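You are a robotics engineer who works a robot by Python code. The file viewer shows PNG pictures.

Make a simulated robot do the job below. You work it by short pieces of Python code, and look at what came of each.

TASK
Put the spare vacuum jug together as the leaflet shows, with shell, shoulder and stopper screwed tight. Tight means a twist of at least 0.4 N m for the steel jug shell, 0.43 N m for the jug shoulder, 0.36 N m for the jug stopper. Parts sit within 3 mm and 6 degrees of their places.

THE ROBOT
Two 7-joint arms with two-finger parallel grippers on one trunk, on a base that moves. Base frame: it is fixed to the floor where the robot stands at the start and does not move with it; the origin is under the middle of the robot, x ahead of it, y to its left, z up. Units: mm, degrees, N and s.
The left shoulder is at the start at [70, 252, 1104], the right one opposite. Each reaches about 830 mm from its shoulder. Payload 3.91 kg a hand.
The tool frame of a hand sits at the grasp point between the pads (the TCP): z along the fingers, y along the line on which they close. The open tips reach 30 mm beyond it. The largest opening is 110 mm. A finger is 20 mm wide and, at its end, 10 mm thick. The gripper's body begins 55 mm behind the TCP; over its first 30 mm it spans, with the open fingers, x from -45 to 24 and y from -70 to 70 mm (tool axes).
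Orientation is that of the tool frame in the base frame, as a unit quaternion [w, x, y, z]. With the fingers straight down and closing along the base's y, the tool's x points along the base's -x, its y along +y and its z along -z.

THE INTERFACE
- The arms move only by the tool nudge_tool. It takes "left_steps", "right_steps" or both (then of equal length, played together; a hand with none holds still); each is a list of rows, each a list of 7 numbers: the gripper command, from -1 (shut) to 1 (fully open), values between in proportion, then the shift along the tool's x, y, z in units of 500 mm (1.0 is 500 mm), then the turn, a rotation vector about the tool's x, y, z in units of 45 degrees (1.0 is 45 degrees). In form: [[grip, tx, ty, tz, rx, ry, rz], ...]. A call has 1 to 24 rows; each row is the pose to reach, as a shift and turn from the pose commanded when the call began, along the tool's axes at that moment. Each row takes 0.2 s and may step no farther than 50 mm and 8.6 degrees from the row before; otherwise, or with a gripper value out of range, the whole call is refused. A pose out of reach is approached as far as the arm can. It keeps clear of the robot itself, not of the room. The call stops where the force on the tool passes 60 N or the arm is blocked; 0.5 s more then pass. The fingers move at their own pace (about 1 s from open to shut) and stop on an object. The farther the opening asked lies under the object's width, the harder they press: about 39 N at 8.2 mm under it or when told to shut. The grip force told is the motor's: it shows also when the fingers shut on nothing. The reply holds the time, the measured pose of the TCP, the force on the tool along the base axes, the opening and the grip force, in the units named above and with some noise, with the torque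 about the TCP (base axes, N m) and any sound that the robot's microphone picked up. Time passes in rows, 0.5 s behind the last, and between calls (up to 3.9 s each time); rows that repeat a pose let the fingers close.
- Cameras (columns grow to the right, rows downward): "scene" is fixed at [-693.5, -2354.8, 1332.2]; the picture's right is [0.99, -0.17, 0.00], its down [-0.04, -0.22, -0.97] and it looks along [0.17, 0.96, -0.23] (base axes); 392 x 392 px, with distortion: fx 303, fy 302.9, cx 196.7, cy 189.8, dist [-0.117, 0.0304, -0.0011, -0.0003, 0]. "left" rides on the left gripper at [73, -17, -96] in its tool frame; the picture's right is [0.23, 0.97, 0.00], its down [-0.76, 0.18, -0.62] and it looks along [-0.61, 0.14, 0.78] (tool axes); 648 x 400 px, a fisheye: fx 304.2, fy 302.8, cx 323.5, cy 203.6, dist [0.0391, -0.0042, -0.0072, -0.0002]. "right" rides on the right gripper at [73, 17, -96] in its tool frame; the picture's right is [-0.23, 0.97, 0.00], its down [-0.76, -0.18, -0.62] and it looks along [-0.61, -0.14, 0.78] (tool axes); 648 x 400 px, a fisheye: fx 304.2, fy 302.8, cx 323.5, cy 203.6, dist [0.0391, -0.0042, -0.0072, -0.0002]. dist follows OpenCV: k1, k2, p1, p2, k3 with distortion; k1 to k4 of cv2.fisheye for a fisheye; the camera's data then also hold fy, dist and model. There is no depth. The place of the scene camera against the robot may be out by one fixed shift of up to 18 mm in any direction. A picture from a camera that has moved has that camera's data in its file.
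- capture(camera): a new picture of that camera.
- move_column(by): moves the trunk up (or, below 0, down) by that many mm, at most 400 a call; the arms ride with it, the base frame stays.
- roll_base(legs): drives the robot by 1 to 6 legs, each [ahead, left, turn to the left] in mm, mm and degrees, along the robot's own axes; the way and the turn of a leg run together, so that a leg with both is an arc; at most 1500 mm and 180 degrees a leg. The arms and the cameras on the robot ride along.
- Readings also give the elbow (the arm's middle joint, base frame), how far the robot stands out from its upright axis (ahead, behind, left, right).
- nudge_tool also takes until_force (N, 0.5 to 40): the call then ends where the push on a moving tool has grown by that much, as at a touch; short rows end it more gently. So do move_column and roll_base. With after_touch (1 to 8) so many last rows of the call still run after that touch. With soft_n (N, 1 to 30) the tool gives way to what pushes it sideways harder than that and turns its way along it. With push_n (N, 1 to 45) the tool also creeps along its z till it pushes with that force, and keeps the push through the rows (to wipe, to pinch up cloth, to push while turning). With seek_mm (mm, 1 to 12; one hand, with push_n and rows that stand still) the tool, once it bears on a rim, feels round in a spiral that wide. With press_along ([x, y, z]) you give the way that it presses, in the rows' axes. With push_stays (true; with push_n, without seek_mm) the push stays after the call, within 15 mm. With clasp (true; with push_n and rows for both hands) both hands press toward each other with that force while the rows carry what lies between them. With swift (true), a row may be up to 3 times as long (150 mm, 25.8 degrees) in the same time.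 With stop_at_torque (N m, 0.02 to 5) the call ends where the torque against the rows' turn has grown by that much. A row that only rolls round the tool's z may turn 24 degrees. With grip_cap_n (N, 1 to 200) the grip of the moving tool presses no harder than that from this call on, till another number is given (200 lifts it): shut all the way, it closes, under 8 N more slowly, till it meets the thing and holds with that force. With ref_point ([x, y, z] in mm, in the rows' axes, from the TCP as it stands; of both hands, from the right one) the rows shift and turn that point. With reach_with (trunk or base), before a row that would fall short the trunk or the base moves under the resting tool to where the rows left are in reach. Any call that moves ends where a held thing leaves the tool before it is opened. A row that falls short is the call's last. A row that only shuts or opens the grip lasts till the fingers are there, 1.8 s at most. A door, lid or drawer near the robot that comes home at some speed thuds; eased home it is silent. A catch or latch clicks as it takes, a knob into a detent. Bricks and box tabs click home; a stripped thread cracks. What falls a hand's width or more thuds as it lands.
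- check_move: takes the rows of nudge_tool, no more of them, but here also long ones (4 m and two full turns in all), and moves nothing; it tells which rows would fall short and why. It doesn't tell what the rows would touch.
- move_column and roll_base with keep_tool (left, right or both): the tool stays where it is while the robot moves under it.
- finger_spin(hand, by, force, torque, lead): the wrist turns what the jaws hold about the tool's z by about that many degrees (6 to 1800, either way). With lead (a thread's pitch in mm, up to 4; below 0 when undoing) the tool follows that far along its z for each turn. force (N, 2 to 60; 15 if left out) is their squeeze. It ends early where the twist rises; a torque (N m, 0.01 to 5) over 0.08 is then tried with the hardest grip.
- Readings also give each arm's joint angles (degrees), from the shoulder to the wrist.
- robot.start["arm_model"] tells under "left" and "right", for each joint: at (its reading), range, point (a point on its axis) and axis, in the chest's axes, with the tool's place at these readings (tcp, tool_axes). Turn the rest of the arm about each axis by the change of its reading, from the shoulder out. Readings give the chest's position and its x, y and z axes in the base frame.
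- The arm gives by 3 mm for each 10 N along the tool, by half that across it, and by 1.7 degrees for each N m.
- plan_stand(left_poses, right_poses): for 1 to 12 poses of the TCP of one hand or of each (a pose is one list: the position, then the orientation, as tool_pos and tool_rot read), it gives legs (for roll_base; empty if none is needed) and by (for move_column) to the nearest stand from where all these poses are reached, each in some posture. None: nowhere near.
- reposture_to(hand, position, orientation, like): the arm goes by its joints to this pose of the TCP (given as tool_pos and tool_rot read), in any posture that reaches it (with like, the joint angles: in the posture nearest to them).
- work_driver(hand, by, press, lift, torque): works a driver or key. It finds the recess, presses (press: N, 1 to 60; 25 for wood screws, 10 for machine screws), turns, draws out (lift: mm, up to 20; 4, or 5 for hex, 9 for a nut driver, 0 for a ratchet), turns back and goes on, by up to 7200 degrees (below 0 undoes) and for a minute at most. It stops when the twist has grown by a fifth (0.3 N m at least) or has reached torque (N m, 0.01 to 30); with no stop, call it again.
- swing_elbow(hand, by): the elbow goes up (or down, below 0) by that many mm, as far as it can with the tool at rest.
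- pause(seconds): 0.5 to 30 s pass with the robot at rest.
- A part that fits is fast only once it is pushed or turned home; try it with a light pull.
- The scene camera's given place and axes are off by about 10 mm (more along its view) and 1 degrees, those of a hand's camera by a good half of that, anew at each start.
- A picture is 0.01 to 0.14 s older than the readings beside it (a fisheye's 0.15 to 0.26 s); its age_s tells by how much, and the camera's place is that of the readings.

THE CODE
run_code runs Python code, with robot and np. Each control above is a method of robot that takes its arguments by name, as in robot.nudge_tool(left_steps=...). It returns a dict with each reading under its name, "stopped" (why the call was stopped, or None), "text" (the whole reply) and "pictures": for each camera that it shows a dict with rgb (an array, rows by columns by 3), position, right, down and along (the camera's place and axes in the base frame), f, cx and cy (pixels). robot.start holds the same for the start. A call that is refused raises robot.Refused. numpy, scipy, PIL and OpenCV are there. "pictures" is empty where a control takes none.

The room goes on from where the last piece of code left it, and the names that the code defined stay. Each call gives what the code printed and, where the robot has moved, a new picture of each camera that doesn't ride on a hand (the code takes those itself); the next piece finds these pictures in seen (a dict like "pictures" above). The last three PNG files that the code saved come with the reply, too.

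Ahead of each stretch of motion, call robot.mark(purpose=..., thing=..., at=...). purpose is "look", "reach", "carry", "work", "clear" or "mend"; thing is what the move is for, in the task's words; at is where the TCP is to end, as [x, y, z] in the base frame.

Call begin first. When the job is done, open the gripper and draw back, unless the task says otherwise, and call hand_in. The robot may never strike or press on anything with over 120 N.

Request:
begin()

```text
The code runs in /workdir/runs/start0.
time: 0.0
left_tool_pos: [362.0, 475.6, 1050.1]
left_tool_rot: [0.0, 0.001, 1.0, 0.0]
left_ft_force: [-0.3, -1.1, -0.7]
left_wrist_torque: [0.02, -0.02, 0.01]
left_opening: 110.0
left_grip_force: 0.1
left_joint angles: [64.9, 87.3, -8.5, 115.7, 100.2, -115.2, 28.9]
left_elbow: [105.6, 584.7, 1105.5]
right_tool_pos: [360.6, 63.0, 1046.5]
right_tool_rot: [0.001, 0.0, 1.0, -0.001]
right_ft_force: [-0.9, 0.2, 0.3]
right_wrist_torque: [0.0, -0.02, 0.01]
right_opening: 109.7
right_grip_force: 0.1
right_joint angles: [117.3, -2.2, -64.8, 102.5, 93.4, -115.2, 104.9]
right_elbow: [403.9, -212.6, 1103.2]
trunk travel left (down, up): [-368.0, 146.0]
robot x, y, heading: [-2.2, -4.5, -0.0]
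stands out: [462.0, 302.0, 650.0, 314.0]
chest position: [53.1, 0.4, 1113.4]
chest axes: [[0.8705, 0.0, -0.4922], [0.0, 1.0, 0.0], [0.4922, 0.0, 0.8705]]
at 0 s; pictures: scene
```

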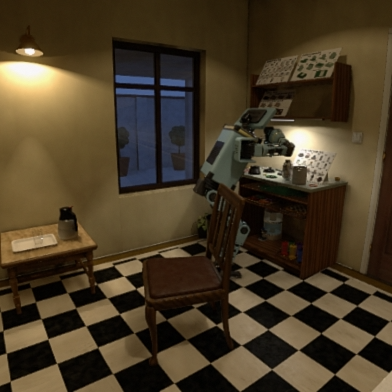

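```python
from PIL import Image
import cv2, json
print(robot.start.keys())
for k,v in robot.start.items():
    if k not in ('pictures','text'): print(k, v)
def cap(c, name=None, scale=2):
    r=robot.capture(camera=c)
    p=r['pictures'][c]
    im=Image.fromarray(p['rgb'])
    im.resize((int(im.width*scale),int(im.height*scale)),Image.LANCZOS).save(name or f'{c}.png')
    return p
pl=cap('left'); pr=cap('right'); ps=cap('scene',scale=3)
for p in (pl,pr,ps): print({k:v for k,v in p.items() if k!='rgb'})
```

```text
dict_keys(['stopped', 'text', 'time', 'left_tool_pos', 'left_tool_rot', 'left_ft_force', 'left_wrist_torque', 'left_opening', 'left_grip_force', 'left_joint angles', 'left_elbow', 'right_tool_pos', 'right_tool_rot', 'right_ft_force', 'right_wrist_torque', 'right_opening', 'right_grip_force', 'right_joint angles', 'right_elbow', 'trunk travel left (down, up)', 'robot x, y, heading', 'stands out', 'chest position', 'chest axes', 'pictures', 'arm_model'])
stopped None
time 0.0
left_tool_pos [362.0, 475.6, 1050.1]
left_tool_rot [0.0, 0.001, 1.0, 0.0]
left_ft_force [-0.3, -1.1, -0.7]
left_wrist_torque [0.02, -0.02, 0.01]
left_opening 110.0
left_grip_force 0.1
left_joint angles [64.9, 87.3, -8.5, 115.7, 100.2, -115.2, 28.9]
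left_elbow [105.6, 584.7, 1105.5]
right_tool_pos [360.6, 63.0, 1046.5]
right_tool_rot [0.001, 0.0, 1.0, -0.001]
right_ft_force [-0.9, 0.2, 0.3]
right_wrist_torque [0.0, -0.02, 0.01]
right_opening 109.7
right_grip_force 0.1
right_joint angles [117.3, -2.2, -64.8, 102.5, 93.4, -115.2, 104.9]
right_elbow [403.9, -212.6, 1103.2]
trunk travel left (down, up) [-368.0, 146.0]
robot x, y, heading [-2.2, -4.5, -0.0]
stands out [462.0, 302.0, 650.0, 314.0]
chest position [53.1, 0.4, 1113.4]
chest axes [[0.8705, 0.0, -0.4922], [0.0, 1.0, 0.0], [0.4922, 0.0, 0.8705]]
arm_model {'left': {'at': [64.89, 87.27, -8.47, 115.66, 100.21, -115.17, 28.92], 'range': [[-66.0, 170.0], [-23.0, 147.0], [-147.0, 147.0], [2.0, 144.0], [-164.0, 164.0], [-115.0, 115.0], [-172.0, 172.0]], 'point': [[20.0, 182.0, 0.0], [20.0, 252.0, 0.0], [24.3, 351.7, -2.0], [50.9, 584.2, 18.3], [106.4, 568.0, 103.2], [206.7, 476.3, 262.0], [233.8, 476.4, 214.1]], 'axis': [[0.0, -1.0, 0.0], [0.4244, 0.0, 0.9055], [-0.0431, -0.9989, 0.0202], [0.8321, -0.0471, -0.5526], [-0.4797, 0.4388, -0.7598], [-0.4214, -0.8748, -0.2391], [-0.4925, -0.0007, 0.8703]], 'slides': [False, False, False, False, False, False, False], 'tcp': [300.2, 476.5, 96.6], 'tool_axes': [[-0.8703, 0.0011, -0.4925], [0.0006, 1.0, 0.0011], [0.4925, 0.0007, -0.8703]]}, 'right': {'at': [117.31, -2.17, -64.84, 102.46, 93.38, -115.17, 104.88], 'range': [[-66.0, 170.0], [-23.0, 147.0], [-147.0, 147.0], [2.0, 144.0], [-164.0, 164.0], [-115.0, 115.0], [-172.0, 172.0]], 'point': [[20.0, -182.0, 0.0], [20.0, -252.0, 0.0], [108.7, -248.2, 45.8], [308.7, -212.3, 163.4], [292.8, -119.3, 204.2], [206.8, 63.5, 257.4], [234.0, 63.5, 209.6]], 'axis': [[0.0, -1.0, 0.0], [0.4587, 0.0, -0.8886], [0.8879, 0.0379, 0.4584], [-0.4009, -0.4248, 0.8117], [-0.4117, 0.875, 0.2546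], [0.8406, 0.2567, 0.477], [0.4937, -0.0006, -0.8696]], 'slides': [False, False, False, False, False, False, False], 'tcp': [300.6, 63.4, 92.2], 'tool_axes': [[-0.8696, 0.0001, -0.4937], [0.0004, 1.0, -0.0005], [0.4937, -0.0006, -0.8696]]}}
{'position': array([ 290.9,  460. , 1144.8]), 'right': array([-0.2274,  0.9738,  0.001 ]), 'down': array([0.7618, 0.1773, 0.6231]), 'along': array([ 0.6066,  0.1425, -0.7822]), 'f': 304.2, 'cx': 323.5, 'cy': 203.6, 'fy': 302.8, 'dist': array([ 0.0391, -0.0042, -0.0072, -0.0002]), 'model': 'fisheye', 'age_s': 0.154}
{'position': array([ 286. ,   81. , 1141.4]), 'right': array([2.262e-01, 9.740e-01, 7.000e-04]), 'down': array([ 0.7602, -0.1769,  0.6251]), 'along': array([ 0.609 , -0.1409, -0.7805]), 'f': 304.2, 'cx': 323.5, 'cy': 203.6, 'fy': 302.8, 'dist': array([ 0.0391, -0.0042, -0.0072, -0.0002]), 'model': 'fisheye', 'age_s': 0.184}
{'position': array([ -693.5, -2354.8,  1332.2]), 'right': array([ 0.9852, -0.1714,  0.    ]), 'down': array([-0.0389, -0.2236, -0.9739]), 'along': array([ 0.1669,  0.9595, -0.227 ]), 'f': 303.0, 'cx': 196.7, 'cy': 189.8, 'fy': 302.9, 'dist': array([-0.117 ,  0.0304, -0.0011, -0.0003,  0.    ]), 'model': 'radial', 'age_s': 0.08}
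at 0 s; pictures: left.png, right.png, scene.png
```

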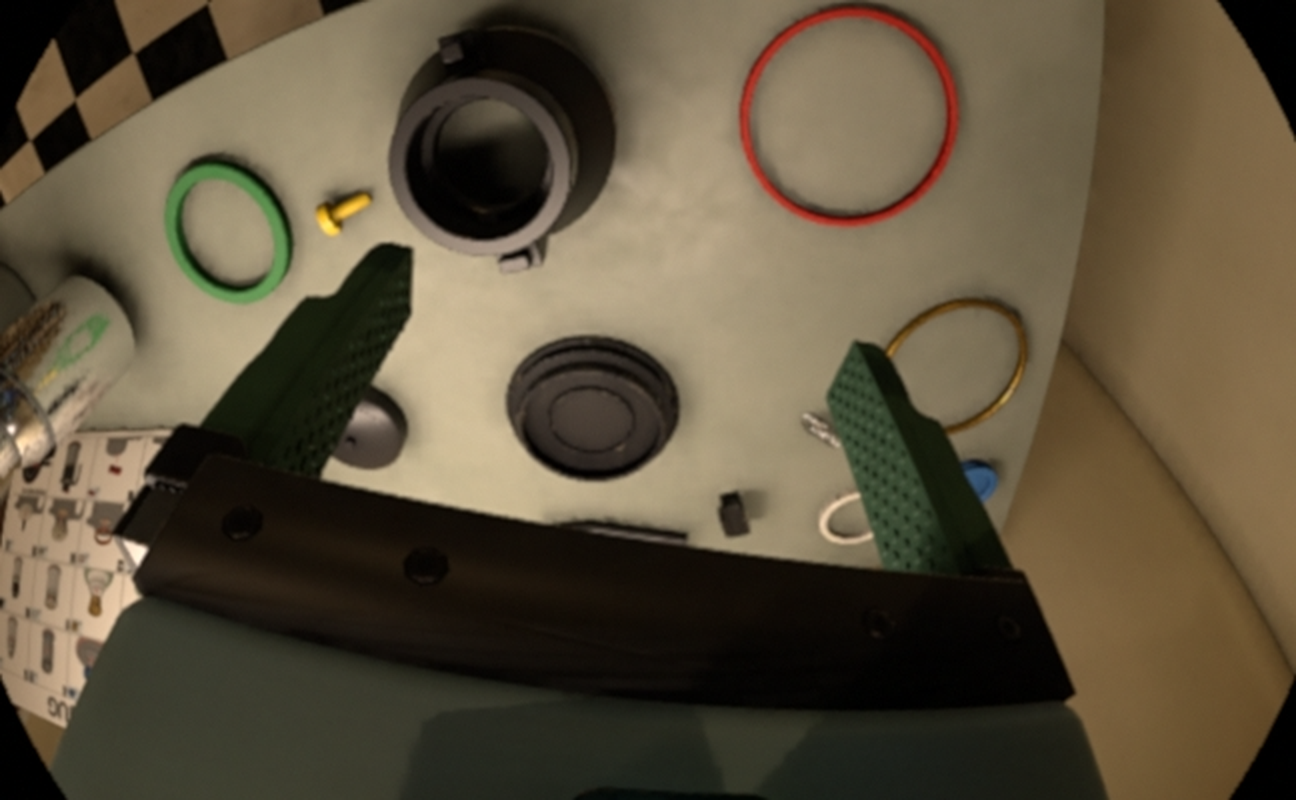

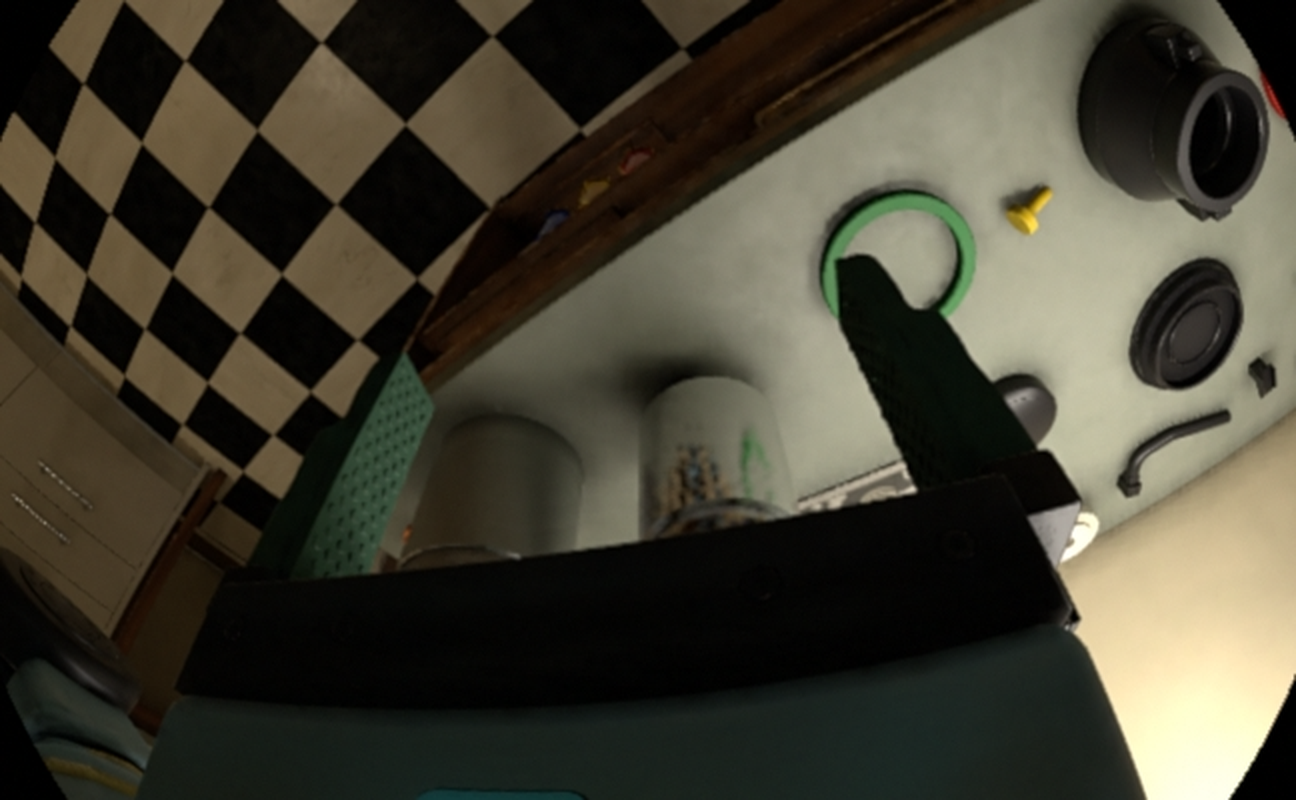

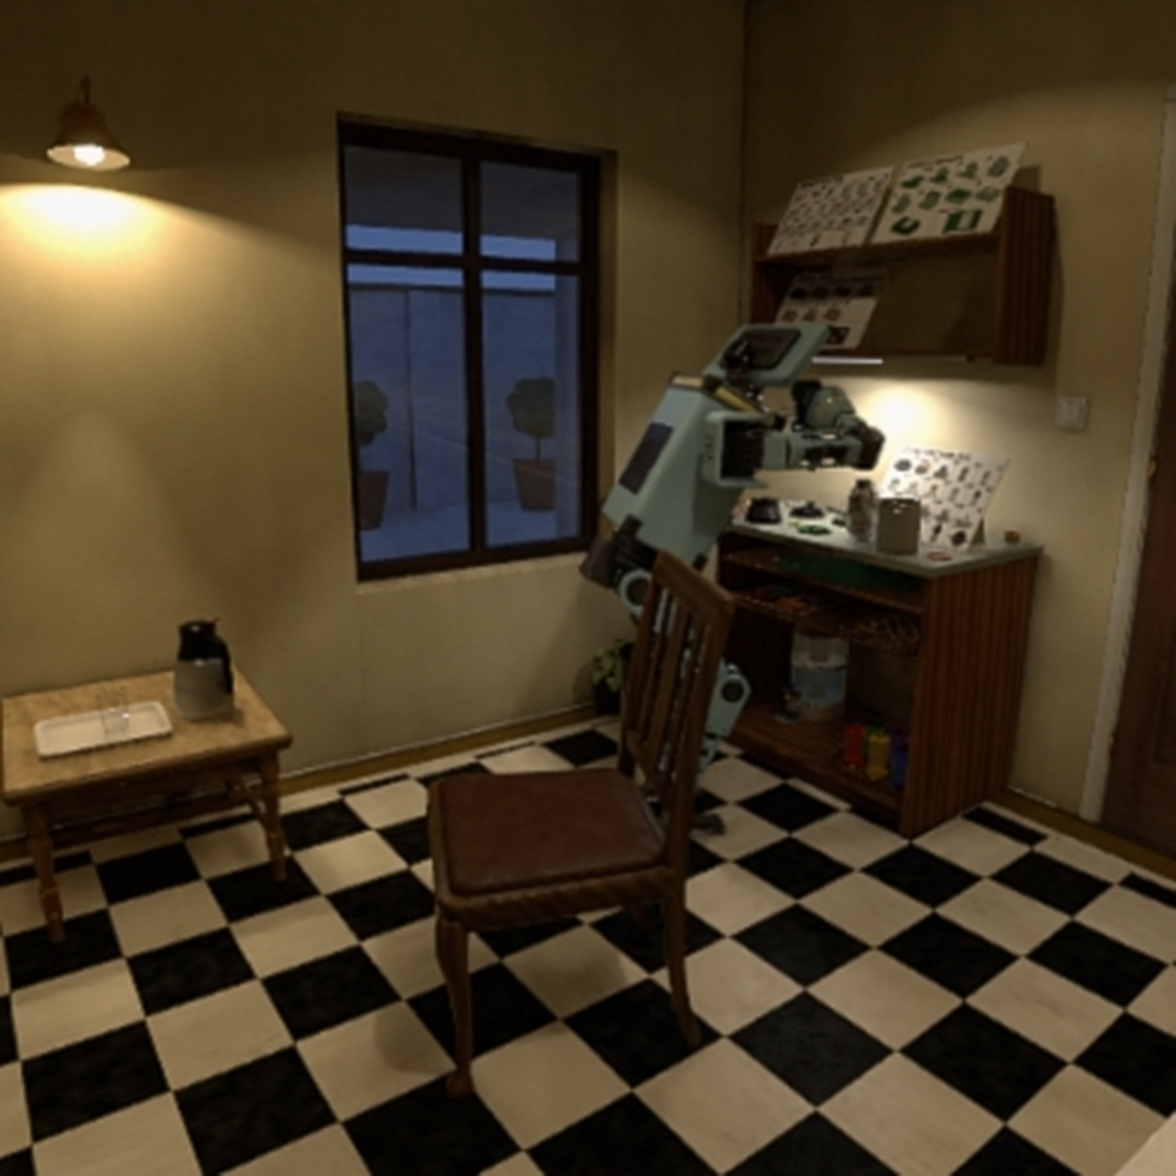

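```python
from scipy.spatial.transform import Rotation as Rot
import pickle
def capn(c,n=6):
    ps=[robot.capture(camera=c)['pictures'][c] for _ in range(n)]
    p=dict(ps[-1])
    p['rgb']=np.mean([q['rgb'].astype(np.float32) for q in ps],axis=0)
    for k in ('position','right','down','along'):
        p[k]=np.mean([q[k] for q in ps],axis=0)
    return p
def Rc(p):
    R=np.stack([p['right'],p['down'],p['along']],1)
    u,s,vt=np.linalg.svd(R); return u@vt
def proj(p,X):
    X=np.asarray(X,float); sh=X.shape[:-1]
    Y=(X.reshape(-1,3)-p['position'])@Rc(p)
    if p['model']=='fisheye':
        r=np.hypot(Y[:,0],Y[:,1]); th=np.arctan2(r,Y[:,2]); k=p['dist']
        td=th*(1+k[0]*th**2+k[1]*th**4+k[2]*th**6+k[3]*th**8)
        td=np.where(th>1.45,10,td)
        s=td/np.maximum(r,1e-9)
        uv=np.stack([p['cx']+p['f']*Y[:,0]*s,p['cy']+p['fy']*Y[:,1]*s],1)
    else:
        x=Y[:,0]/Y[:,2]; y=Y[:,1]/Y[:,2]; k1,k2,p1,p2,k3=p['dist']; r2=x*x+y*y
        d=1+k1*r2+k2*r2**2+k3*r2**3
        uv=np.stack([p['cx']+p['f']*(x*d+2*p1*x*y+p2*(r2+2*x*x)),p['cy']+p['fy']*(y*d+p1*(r2+2*y*y)+2*p2*x*y)],1)
    return uv.reshape(sh+(2,))
def ray(p,uv):
    uv=np.asarray(uv,float).reshape(-1,1,2)
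    K=np.array([[p['f'],0,p['cx']],[0,p['fy'],p['cy']],[0,0,1.]])
    if p['model']=='fisheye':
        a=(uv[:,0,0]-p['cx'])/p['f']; b=(uv[:,0,1]-p['cy'])/p['fy']; td=np.hypot(a,b); th=td.copy(); k=p['dist']
        for _ in range(20): th=td/(1+k[0]*th**2+k[1]*th**4+k[2]*th**6+k[3]*th**8)
        s=np.sin(th)/np.maximum(td,1e-9); d=np.stack([a*s,b*s,np.cos(th)],1)
    else:
        n=cv2.undistortPoints(uv,K,np.array(p['dist'],float))[:,0]; d=np.c_[n,np.ones(len(n))]; d/=np.linalg.norm(d,axis=1)[:,None]
    d=d@Rc(p).T
    return d[0] if len(d)==1 else d
def onz(p,uv,z):
    d=np.atleast_2d(ray(p,uv)); X=p['position']+d*((z-p['position'][2])/d[:,2])[:,None]
    return X[0] if len(X)==1 else X
def tri(*obs):
    A=np.zeros((3,3)); b=np.zeros(3)
    for p,uv in obs:
        d=ray(p,uv); M=np.eye(3)-np.outer(d,d); A+=M; b+=M@p['position']
    X=np.linalg.solve(A,b)
    return X,[round(float(np.linalg.norm(np.cross(X-p['position'],ray(p,uv)))),2) for p,uv in obs]
def tone(a,g=1.0,gain=1.0):
    return np.clip(255*np.clip(a*gain/255,0,1)**g,0,255).astype(np.uint8)
def save(a,name): Image.fromarray(np.clip(a,0,255).astype(np.uint8)).save(name)
def crop(p,u0,v0,u1,v1,s=6,g=1.0,gain=1.0,name=None,grid=10):
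    U,V=np.meshgrid(u0+np.arange(int((u1-u0)*s))/s,v0+np.arange(int((v1-v0)*s))/s)
    a=tone(cv2.remap(p['rgb'].astype(np.float32),U.astype(np.float32),V.astype(np.float32),cv2.INTER_CUBIC),g,gain).copy()
    if grid:
        for u in range(int(np.ceil(u0/grid)*grid),int(u1),grid):
            x=int((u-u0)*s); cv2.line(a,(x,0),(x,8),(255,255,0),1)
            if u%(2*grid)==0: cv2.putText(a,str(u),(x-12,22),0,0.42,(255,255,0),1)
        for v in range(int(np.ceil(v0/grid)*grid),int(v1),grid):
            y=int((v-v0)*s); cv2.line(a,(0,y),(8,y),(255,255,0),1)
            if v%(2*grid)==0: cv2.putText(a,str(v),(10,y+4),0,0.42,(255,255,0),1)
    if name: save(a,name)
    return a
def top(p,z,x0,x1,y0,y1,s=2,g=1.0,gain=1.0,name=None,grid=50):
    # picture up = +x, picture left = +y
    Y,X=np.meshgrid(y1-np.arange(int((y1-y0)*s))/s,x1-np.arange(int((x1-x0)*s))/s)
    uv=proj(p,np.stack([X,Y,np.full_like(X,z)],-1)).astype(np.float32)
    a=tone(cv2.remap(p['rgb'].astype(np.float32),uv[...,0],uv[...,1],cv2.INTER_CUBIC),g,gain).copy()
    if grid:
        for x in range(int(np.ceil(x0/grid)*grid),int(x1)+1,grid):
            r=int((x1-x)*s); cv2.putText(a,str(x),(2,r+4),0,0.42,(255,255,0),1)
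            for y in range(int(np.ceil(y0/grid)*grid),int(y1)+1,grid):
                c=int((y1-y)*s); cv2.drawMarker(a,(c,r),(0,255,255),cv2.MARKER_CROSS,5,1)
        for y in range(int(np.ceil(y0/grid)*grid),int(y1)+1,grid):
            c=int((y1-y)*s); cv2.putText(a,str(y),(c-12,12),0,0.42,(255,255,0),1)
    if name: save(a,name)
    return a
def view(p,target,fov=40,W=1000,H=800,up=(0,0,1),g=1.0,gain=1.0,name=None):
    z=np.asarray(target,float)-p['position']; z/=np.linalg.norm(z)
    x=np.cross(z,up); x/=np.linalg.norm(x); y=np.cross(z,x); f=W/2/np.tan(np.radians(fov/2))
    U,V=np.meshgrid((np.arange(W)-W/2)/f,(np.arange(H)-H/2)/f)
    uv=proj(p,p['position']+100*(z+U[...,None]*x+V[...,None]*y)).astype(np.float32)
    a=tone(cv2.remap(p['rgb'].astype(np.float32),uv[...,0],uv[...,1],cv2.INTER_CUBIC),g,gain).copy()
    if name: save(a,name)
    return dict(rgb=a,position=p['position'],right=x,down=y,along=z,f=f,fy=f,cx=W/2,cy=H/2,dist=np.zeros(5),model='radial')
np.set_printoptions(precision=2,suppress=True,linewidth=160)
L0=capn('left'); R0=capn('right'); S0=capn('scene',12)
print(tri((L0,(184,99.5)),(R0,(523,95.5))), tri((L0,(164,109)),(R0,(511,110))))
print(tri((L0,(367,257)),(R0,(631,188))))
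crop(S0,235,35,360,205,s=7,g=0.7,name='a.png')
```

```text
(array([439.22, 315.17, 793.34]), [0.36, 0.36]) (array([452.69, 291.04, 803.08]), [0.5, 0.5])
(array([643.03, 616.81, 811.11]), [0.85, 0.85])
at 0 s; pictures: a.png
```

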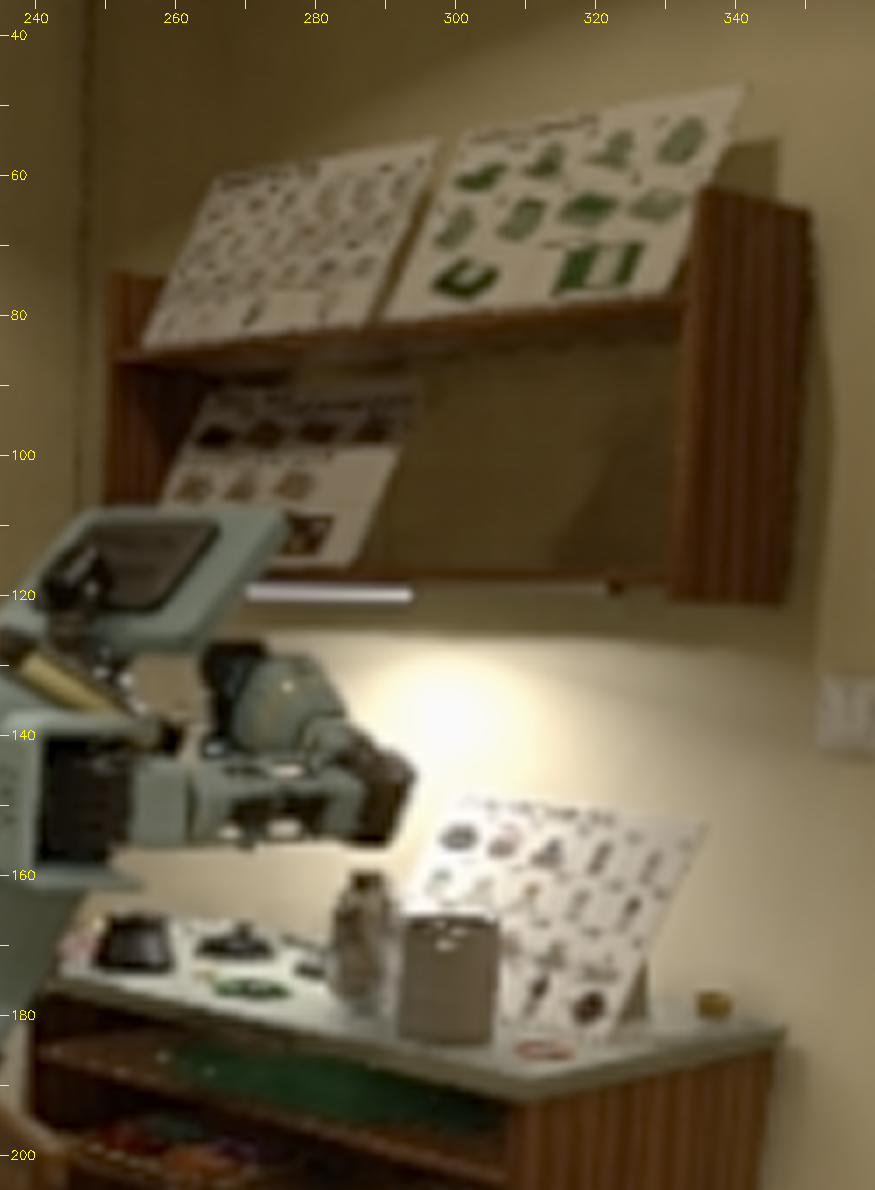

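```python
top(L0,795,250,900,-250,900,s=1.2,g=0.8,name='a.png')
top(R0,795,250,900,-250,900,s=1.2,g=0.8,name='b.png')
top(S0,795,250,900,-450,900,s=1,g=0.8,name='c.png')
```

```text
at 0 s; pictures: a.png, b.png, c.png
```

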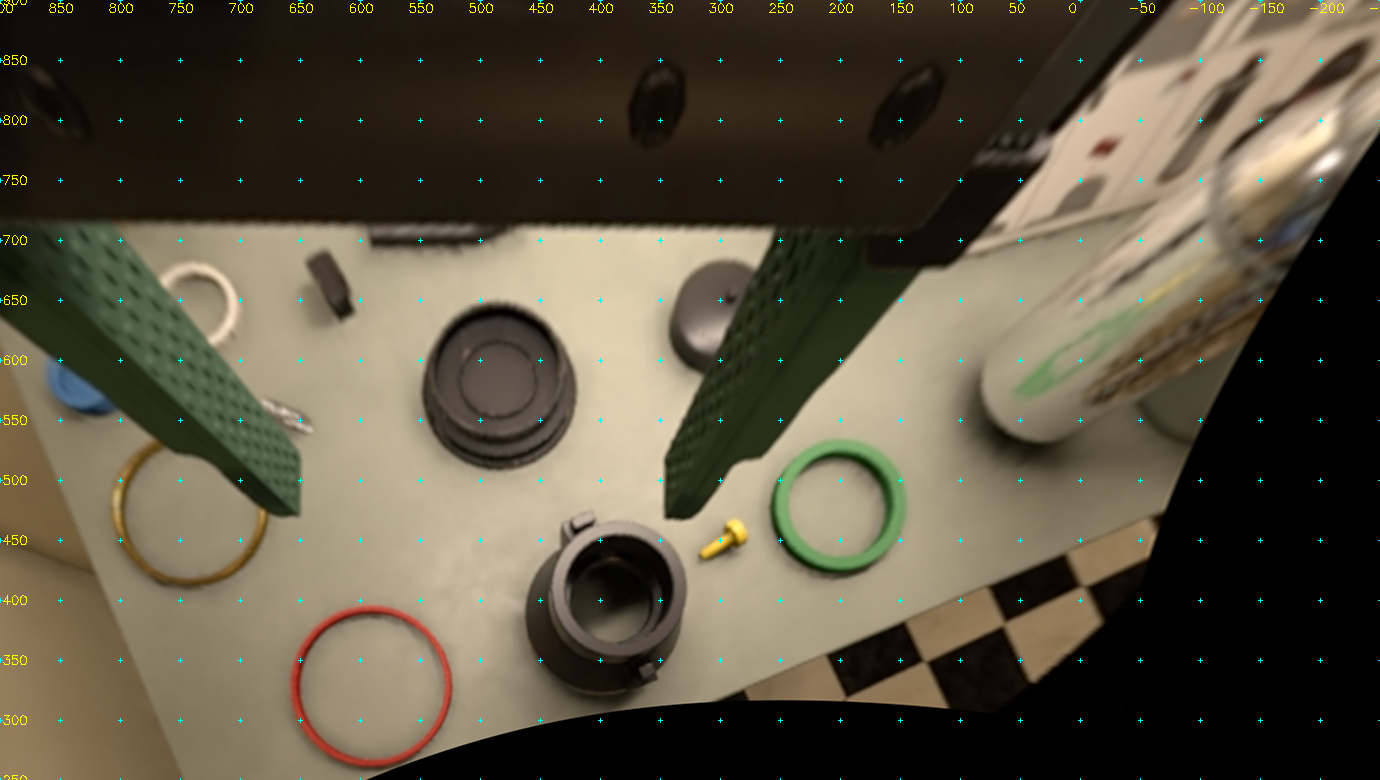

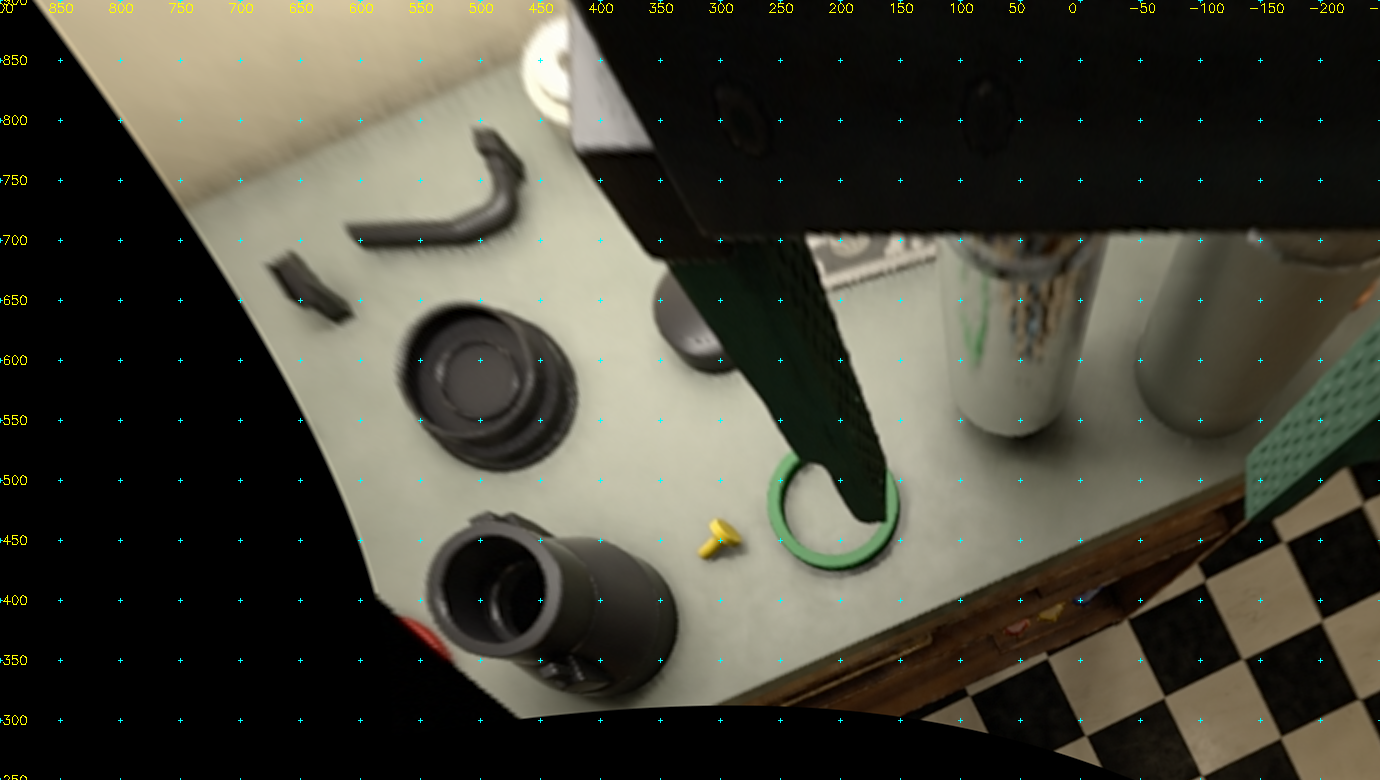

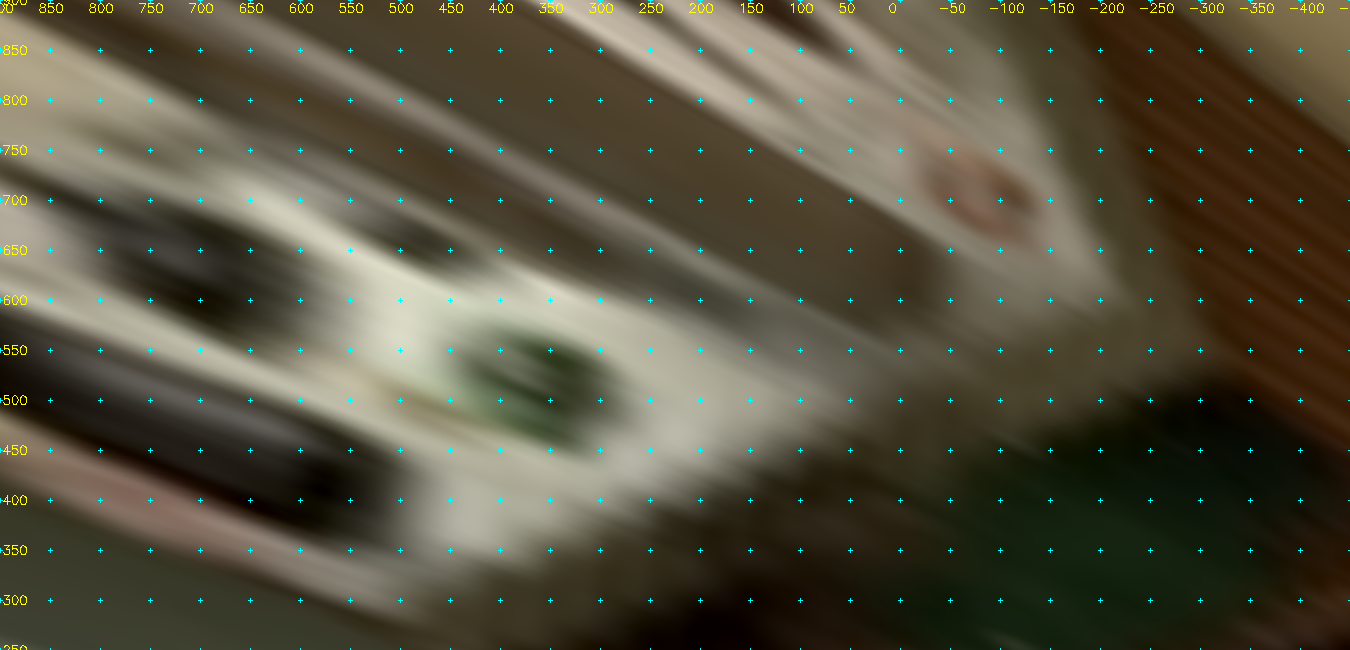

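```python
v=view(L0,[760,60,930],fov=60,g=0.8,name='a.png')
# room corner
for uv in [(533,172),(580,232),(630,315)]:
    d=ray(L0,uv); n=np.array([0.93,0.37,0]); t=(np.array([730,740,0])-L0['position'])@n/(d@n); print(L0['position']+t*d)
for uv in [(95,259),(150,247),(195,237),(335,267),(301,279),(240,251)]:
    print(uv,onz(S0,uv,0))
crop(S0,180,100,392,320,s=5,g=0.6,name='b.png')
```

```text
[ 553.59 1183.41  461.18]
[ 556.06 1177.21  730.4 ]
[ 559.39 1168.83  983.48]
(95, 259) [-1219.7   479.3     0. ]
(150, 247) [-672.27  693.9     0.  ]
(195, 237) [-148.    896.19    0.  ]
(335, 267) [1017.73  -98.03    0.  ]
(301, 279) [ 591.84 -230.05    0.  ]
(240, 251) [248.9  430.39   0.  ]
at 0 s; pictures: a.png, b.png
```

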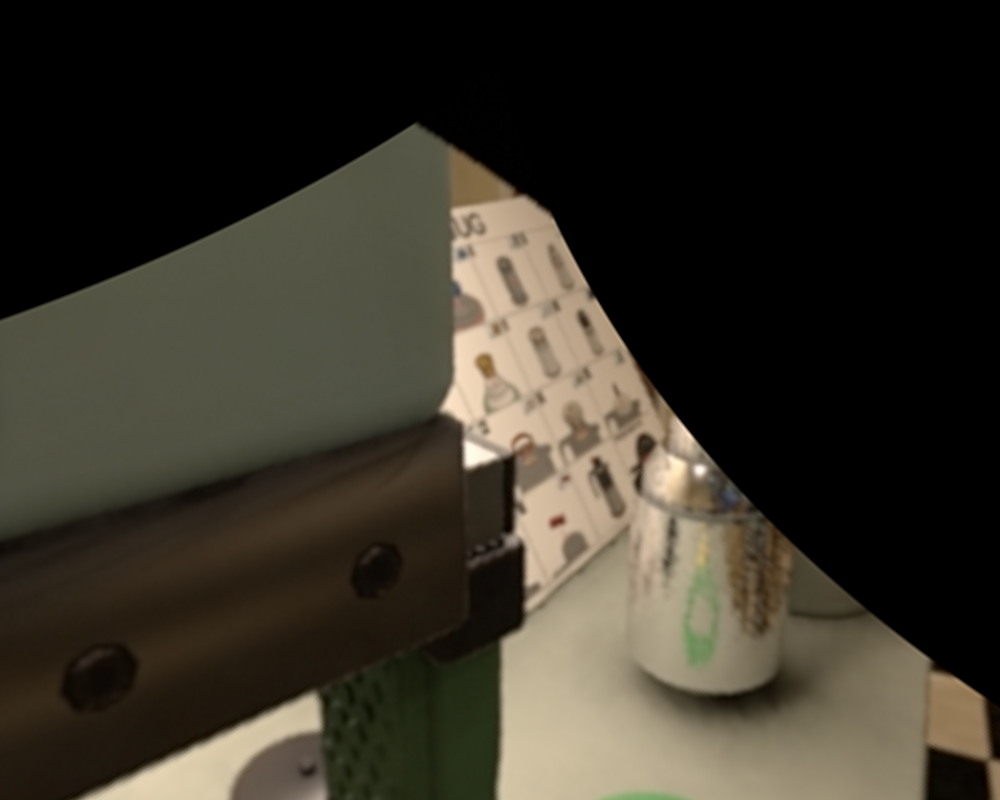

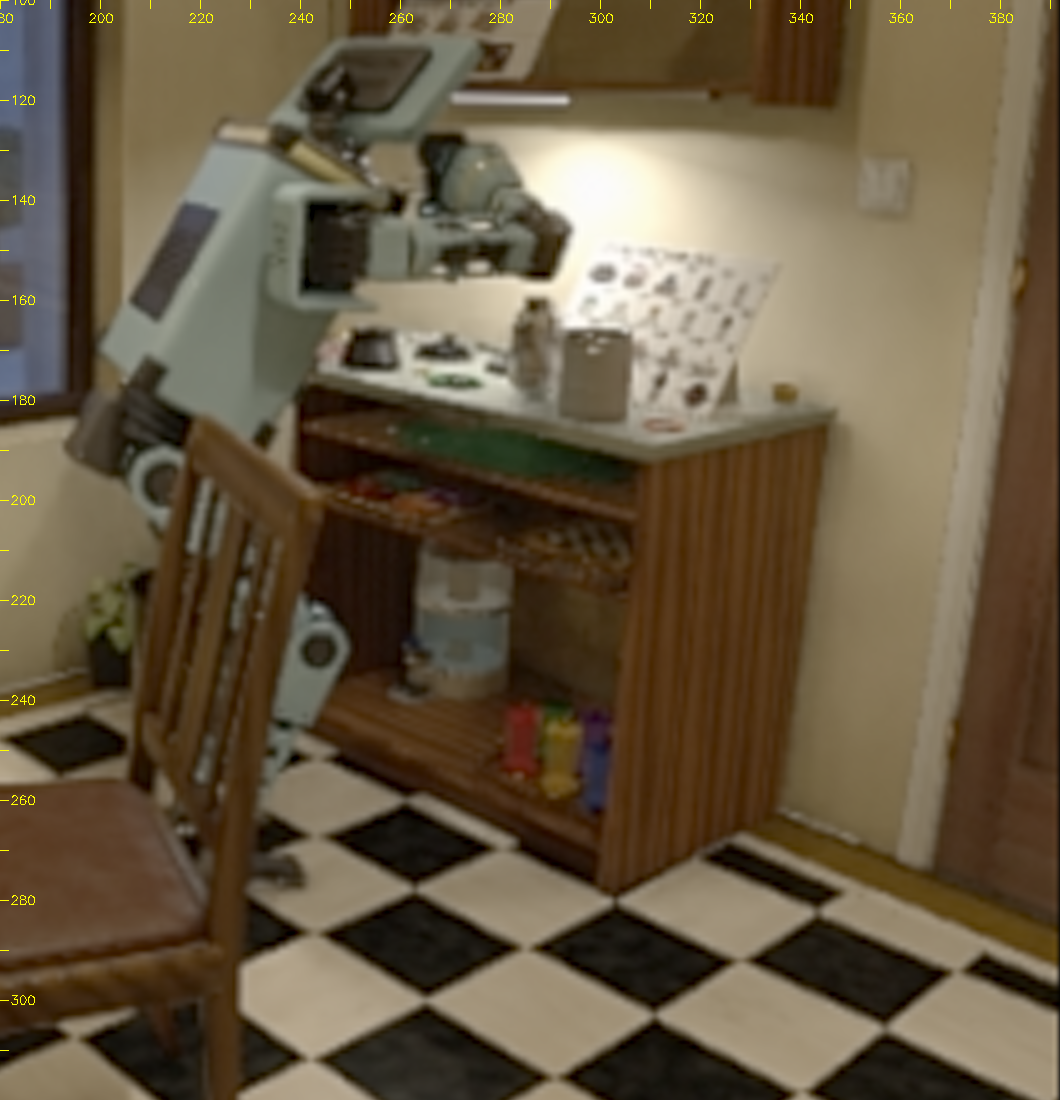

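```python
print(tri((v,(527,196)),(S0,(336,152.5))))
print(onz(v,[(530,610),(628,530)],795))
print('liner top',tri((v,(690,420)),(S0,(287,160))))
def q2R(q): return Rot.from_quat([q[1],q[2],q[3],q[0]]).as_matrix()
def R2q(R):
    q=Rot.from_matrix(R).as_quat(); return [float(q[3]),float(q[0]),float(q[1]),float(q[2])]
RD=np.diag([-1.,1,-1])
def Rz(a): return Rot.from_euler('z',a,degrees=True).as_matrix()
def Ry(a): return Rot.from_euler('y',a,degrees=True).as_matrix()
def Rx(a): return Rot.from_euler('x',a,degrees=True).as_matrix()
def ori(yaw=0,pitch=0,roll=0):
    # pitch>0: fingers tilt forward (toward heading yaw)
    return Rz(yaw)@Ry(-pitch)@Rx(roll)@RD
ST=dict(robot.start)
GR={'left':1.0,'right':1.0}
def upd(r):
    for k,v_ in r.items():
        if k not in('pictures',): ST[k]=v_
    return r
def pose(h): return np.array(ST[h+'_tool_pos'],float), q2R(ST[h+'_tool_rot'])
def g_of(w): return float(np.clip(w/55.-1,-1,1))
def show(r,hs=('left','right')):
    print('t',r.get('time'),'stopped:',r.get('stopped'))
    for h in hs:
        if h+'_tool_pos' in r:
            R=q2R(r[h+'_tool_rot'])
            print(' ',h,r[h+'_tool_pos'],'z',R[:,2].round(3).tolist(),'yaw',round(np.degrees(np.arctan2(-R[0,1],R[1,1])),1),'F',r[h+'_ft_force'],'T',r[h+'_wrist_torque'],'open',r[h+'_opening'],'gf',r[h+'_grip_force'],'\n     q',r[h+'_joint angles'],'elb',r[h+'_elbow'])
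    known=('time','left_','right_','trunk travel','robot x','stands out','chest','at ')
    for l in r['text'].split('\n'):
        if l and not l.startswith(known): print('  >>',l)
def row(h,p,R,g,p0=None,R0_=None):
    if p0 is None: p0,R0_=pose(h)
    t=R0_.T@(np.asarray(p,float)-p0)/500
    rv=Rot.from_matrix(R0_.T@R).as_rotvec(degrees=True)/45
    return [float(g)]+[float(x) for x in t]+[float(x) for x in rv]
def chk(h,wps,g=None):
    rows=[row(h,p,R,GR[h] if g is None else g) for p,R in wps]
    r=robot.check_move(**{h+'_steps':rows}); print(r['text']); return r
CAM={'left':np.array([73,-17,-96.]),'right':np.array([73,17,-96.])}
for yaw,pitch,c in [(15,30,[590,10,1110]),(15,30,[560,40,1110])]:
    R=ori(yaw,pitch); p=np.array(c)-R@CAM['right']; print(p); chk('right',[(p,R)])
```

```text
(array([ 897.35,  -89.01, 1065.85]), [6.34, 6.34])
[[689.19  91.84 795.  ]
 [725.63 -55.01 795.  ]]
liner top (array([547.25, 111.8 , 987.05]), [0.07, 0.07])
[ 701.83   22.37 1063.36]
every row is in reach
[ 671.83   52.37 1063.36]
every row is in reach
at 0 s; pictures: scene
```

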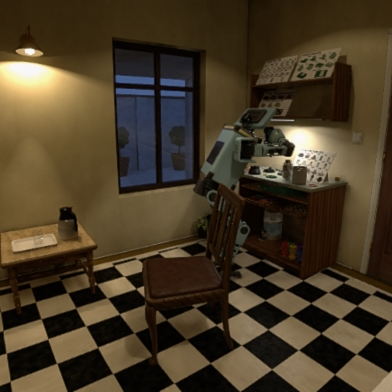

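```python
from scipy.spatial.transform import Slerp
def dense(h,wps,blend=40,start=None):
    # wps: list of (pos,R or None,grip or None); returns dense samples with rounded corners
    p0,R0_=start if start is not None else pose(h)
    P=[p0];Rs=[R0_];G=[GR[h]]
    for w in wps:
        P.append(np.asarray(w[0],float) if w[0] is not None else P[-1])
        Rs.append(w[1] if len(w)>1 and w[1] is not None else Rs[-1])
        G.append(w[2] if len(w)>2 and w[2] is not None else G[-1])
    P=np.array(P); n=len(P)-1
    sl=Slerp(np.arange(n+1),Rot.from_matrix(np.array(Rs)))
    u=np.linspace(0,n,200*n+1)
    pos=np.stack([np.interp(u,np.arange(n+1),P[:,i]) for i in range(3)],1)
    for i in range(1,n):
        la=np.linalg.norm(P[i]-P[i-1]); lb=np.linalg.norm(P[i+1]-P[i])
        if la<1 or lb<1: continue
        b=blend[i-1] if np.ndim(blend) else blend
        a=min(b/la,0.5); c=min(b/lb,0.5)
        if b<=0: continue
        A=P[i]+(P[i-1]-P[i])*a; C=P[i]+(P[i+1]-P[i])*c
        m=(u>=i-a)&(u<=i+c)
        t=np.where(u[m]<i,(u[m]-(i-a))/a*0.5,0.5+(u[m]-i)/c*0.5)[:,None]
        pos[m]=(1-t)**2*A+2*t*(1-t)*P[i]+t**2*C
    return pos,sl(u),np.interp(u,np.arange(n+1),G)
def cost(d,step,astep):
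    pos,rot,g=d
    dl=np.linalg.norm(np.diff(pos,axis=0),axis=1)/step
    da=np.degrees((rot[:-1].inv()*rot[1:]).magnitude())/astep
    return np.r_[0,np.cumsum(np.maximum(np.maximum(dl,da),np.maximum(np.abs(np.diff(g))/0.45,1e-9)))]
def ease(N):
    w=np.ones(N)
    if N>=6: w[0]=0.5; w[-1]=0.35; w[-2]=0.7
    elif N>=3: w[0]=0.7; w[-1]=0.6
    return np.cumsum(w)/w.sum(), w.sum()
def plan(moves,step=42,astep=7.5,blend=40):
    D={h:dense(h,w,blend) for h,w in moves.items()}
    C={h:cost(d,step,astep) for h,d in D.items()}
    L=max(c[-1] for c in C.values()); N=1
    while ease(N)[1]<L: N+=1
    s=ease(N)[0]; out={}
    for h,(pos,rot,g) in D.items():
        idx=np.clip(np.searchsorted(C[h],s*C[h][-1]-1e-9),0,len(pos)-1); idx[-1]=len(pos)-1
        out[h]=[(pos[i],rot[i].as_matrix(),g[i]) for i in idx]
    return out,N
def go(left=None,right=None,step=42,astep=7.5,blend=40,hold=0,dry=False,quiet=False,**kw):
    moves={h:w for h,w in (('left',left),('right',right)) if w}
    out,N=plan(moves,step,astep,blend)
    for h in out: out[h]+= [out[h][-1]]*hold
    N+=hold
    if dry:
        k=int(np.ceil(N/24)); idx=list(range(N-1,-1,-k))[::-1]
        r=robot.check_move(**{h+'_steps':[row(h,*out[h][i]) for i in idx] for h in out}); print(N,'rows:',r['text']); return r
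    nc=int(np.ceil(N/24)); per=int(np.ceil(N/nc))
    for c in range(nc):
        a={h+'_steps':[row(h,*w) for w in out[h][c*per:(c+1)*per]] for h in out}
        r=upd(robot.nudge_tool(**a,**kw))
        for h in out: GR[h]=float(out[h][min((c+1)*per,N)-1][2])
        if r.get('stopped'): break
    if not quiet: show(r,tuple(out))
    return r
VIEWS={}
def look(h,key,n=6):
    rs=[robot.capture(camera=h) for _ in range(n)]
    ps=[r['pictures'][h] for r in rs]
    p=dict(ps[-1]); p['rgb']=np.mean([q['rgb'].astype(np.float32) for q in ps],axis=0)
    for k in ('position','right','down','along'): p[k]=np.mean([q[k] for q in ps],axis=0)
    if h!='scene':
        p['hand']=h; p['tool']=pose(h); p['open']=ST[h+'_opening']
    VIEWS[key]=p
    return p
for k,p,h in (('L0',L0,'left'),('R0',R0,'right')):
    p['hand']=h; p['tool']=pose(h); p['open']=110; VIEWS[k]=p
r=robot.capture(camera='right'); print(r.keys(), r['text'])
R=ori(24,27); p=np.array([585,5,1125])-R@CAM['right']; print(p)
go(right=[(p,R)],dry=True)
robot.mark(purpose='look',thing='leaflet',at=p.tolist())
go(right=[(p,R)])
R1=look('right','R1')
save(cv2.resize(R1['rgb'],None,fx=2,fy=2,interpolation=cv2.INTER_CUBIC)[::-1,::-1],'a.png')
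```

```text
dict_keys(['stopped', 'text', 'taken', 'pictures']) taken
[ 691.15   33.65 1072.6 ]
10 rows: every row is in reach
t 2.5 stopped: None
  right [691.3, 34.4, 1070.0] z [0.413, 0.186, -0.891] yaw 24.2 F [-0.7, 0.0, -0.6] T [0.01, -0.01, -0.01] open 109.7 gf 0.1 
     q [128.3, -2.9, -77.3, 45.4, 76.8, -80.3, 24.2] elb [396.5, -205.5, 1159.7]
  >> right joints allow a turn about the tool's z of: [150.0, -190.0]
at 2 s; pictures: scene, a.png
```

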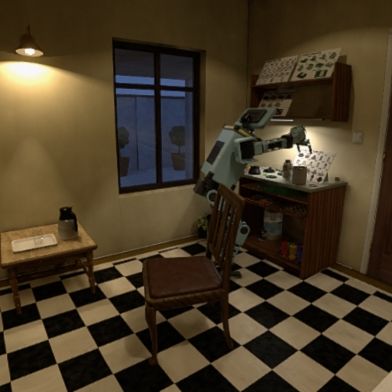

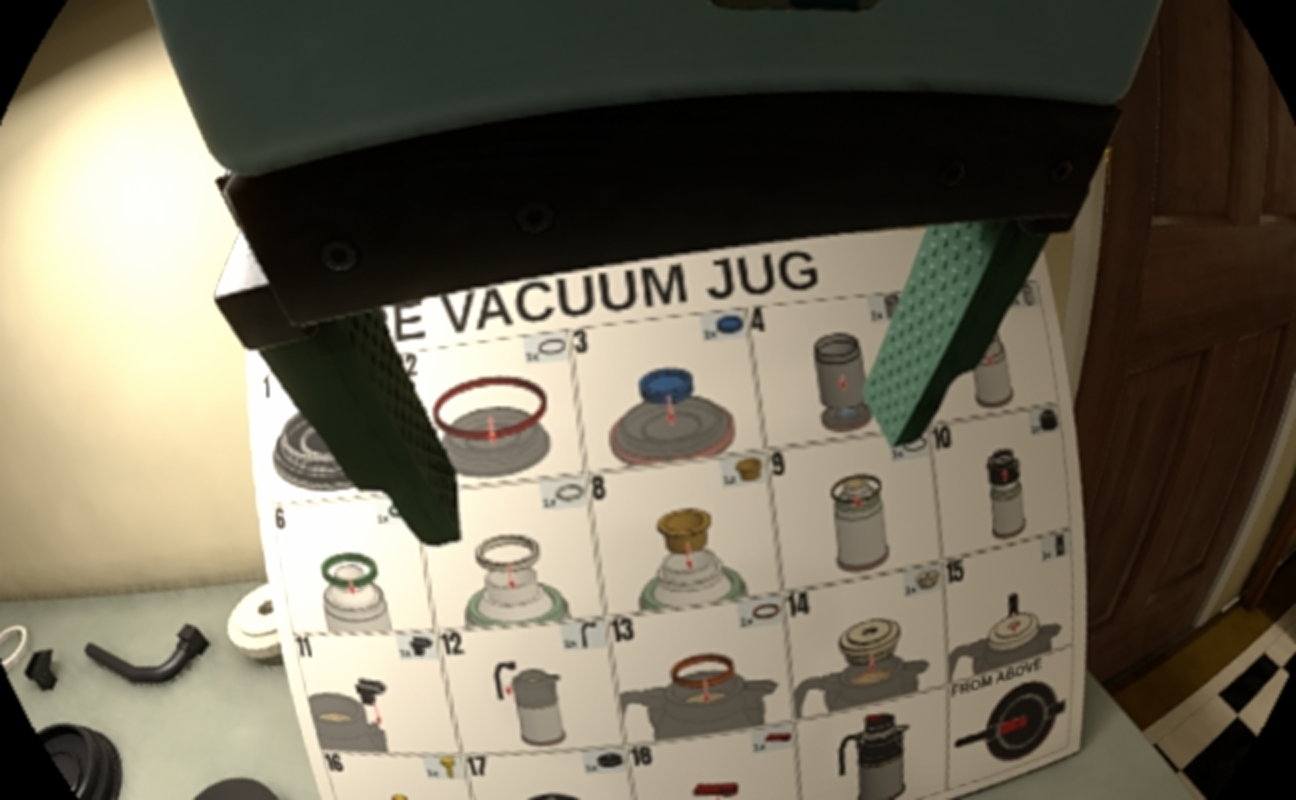

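```python
R1=look('right','R1',16)
def cropf(p,x0,y0,x1,y1,s=5,name=None,g=1.0,gain=1.0):
    # crop in coordinates of the flipped, 1x picture
    a=crop(p,648-x1,400-y1,648-x0,400-y0,s=s,grid=0,g=g,gain=gain)[::-1,::-1]
    if name: save(a,name)
    return a
cropf(R1,120,160,390,325,s=5.5,name='a.png',g=1.2)
cropf(R1,360,130,550,400,s=4.5,name='b.png',g=1.2)
cropf(R1,130,290,420,400,s=5.3,name='c.png',g=1.1)
```

```text
at 2 s; pictures: a.png, b.png, c.png
```

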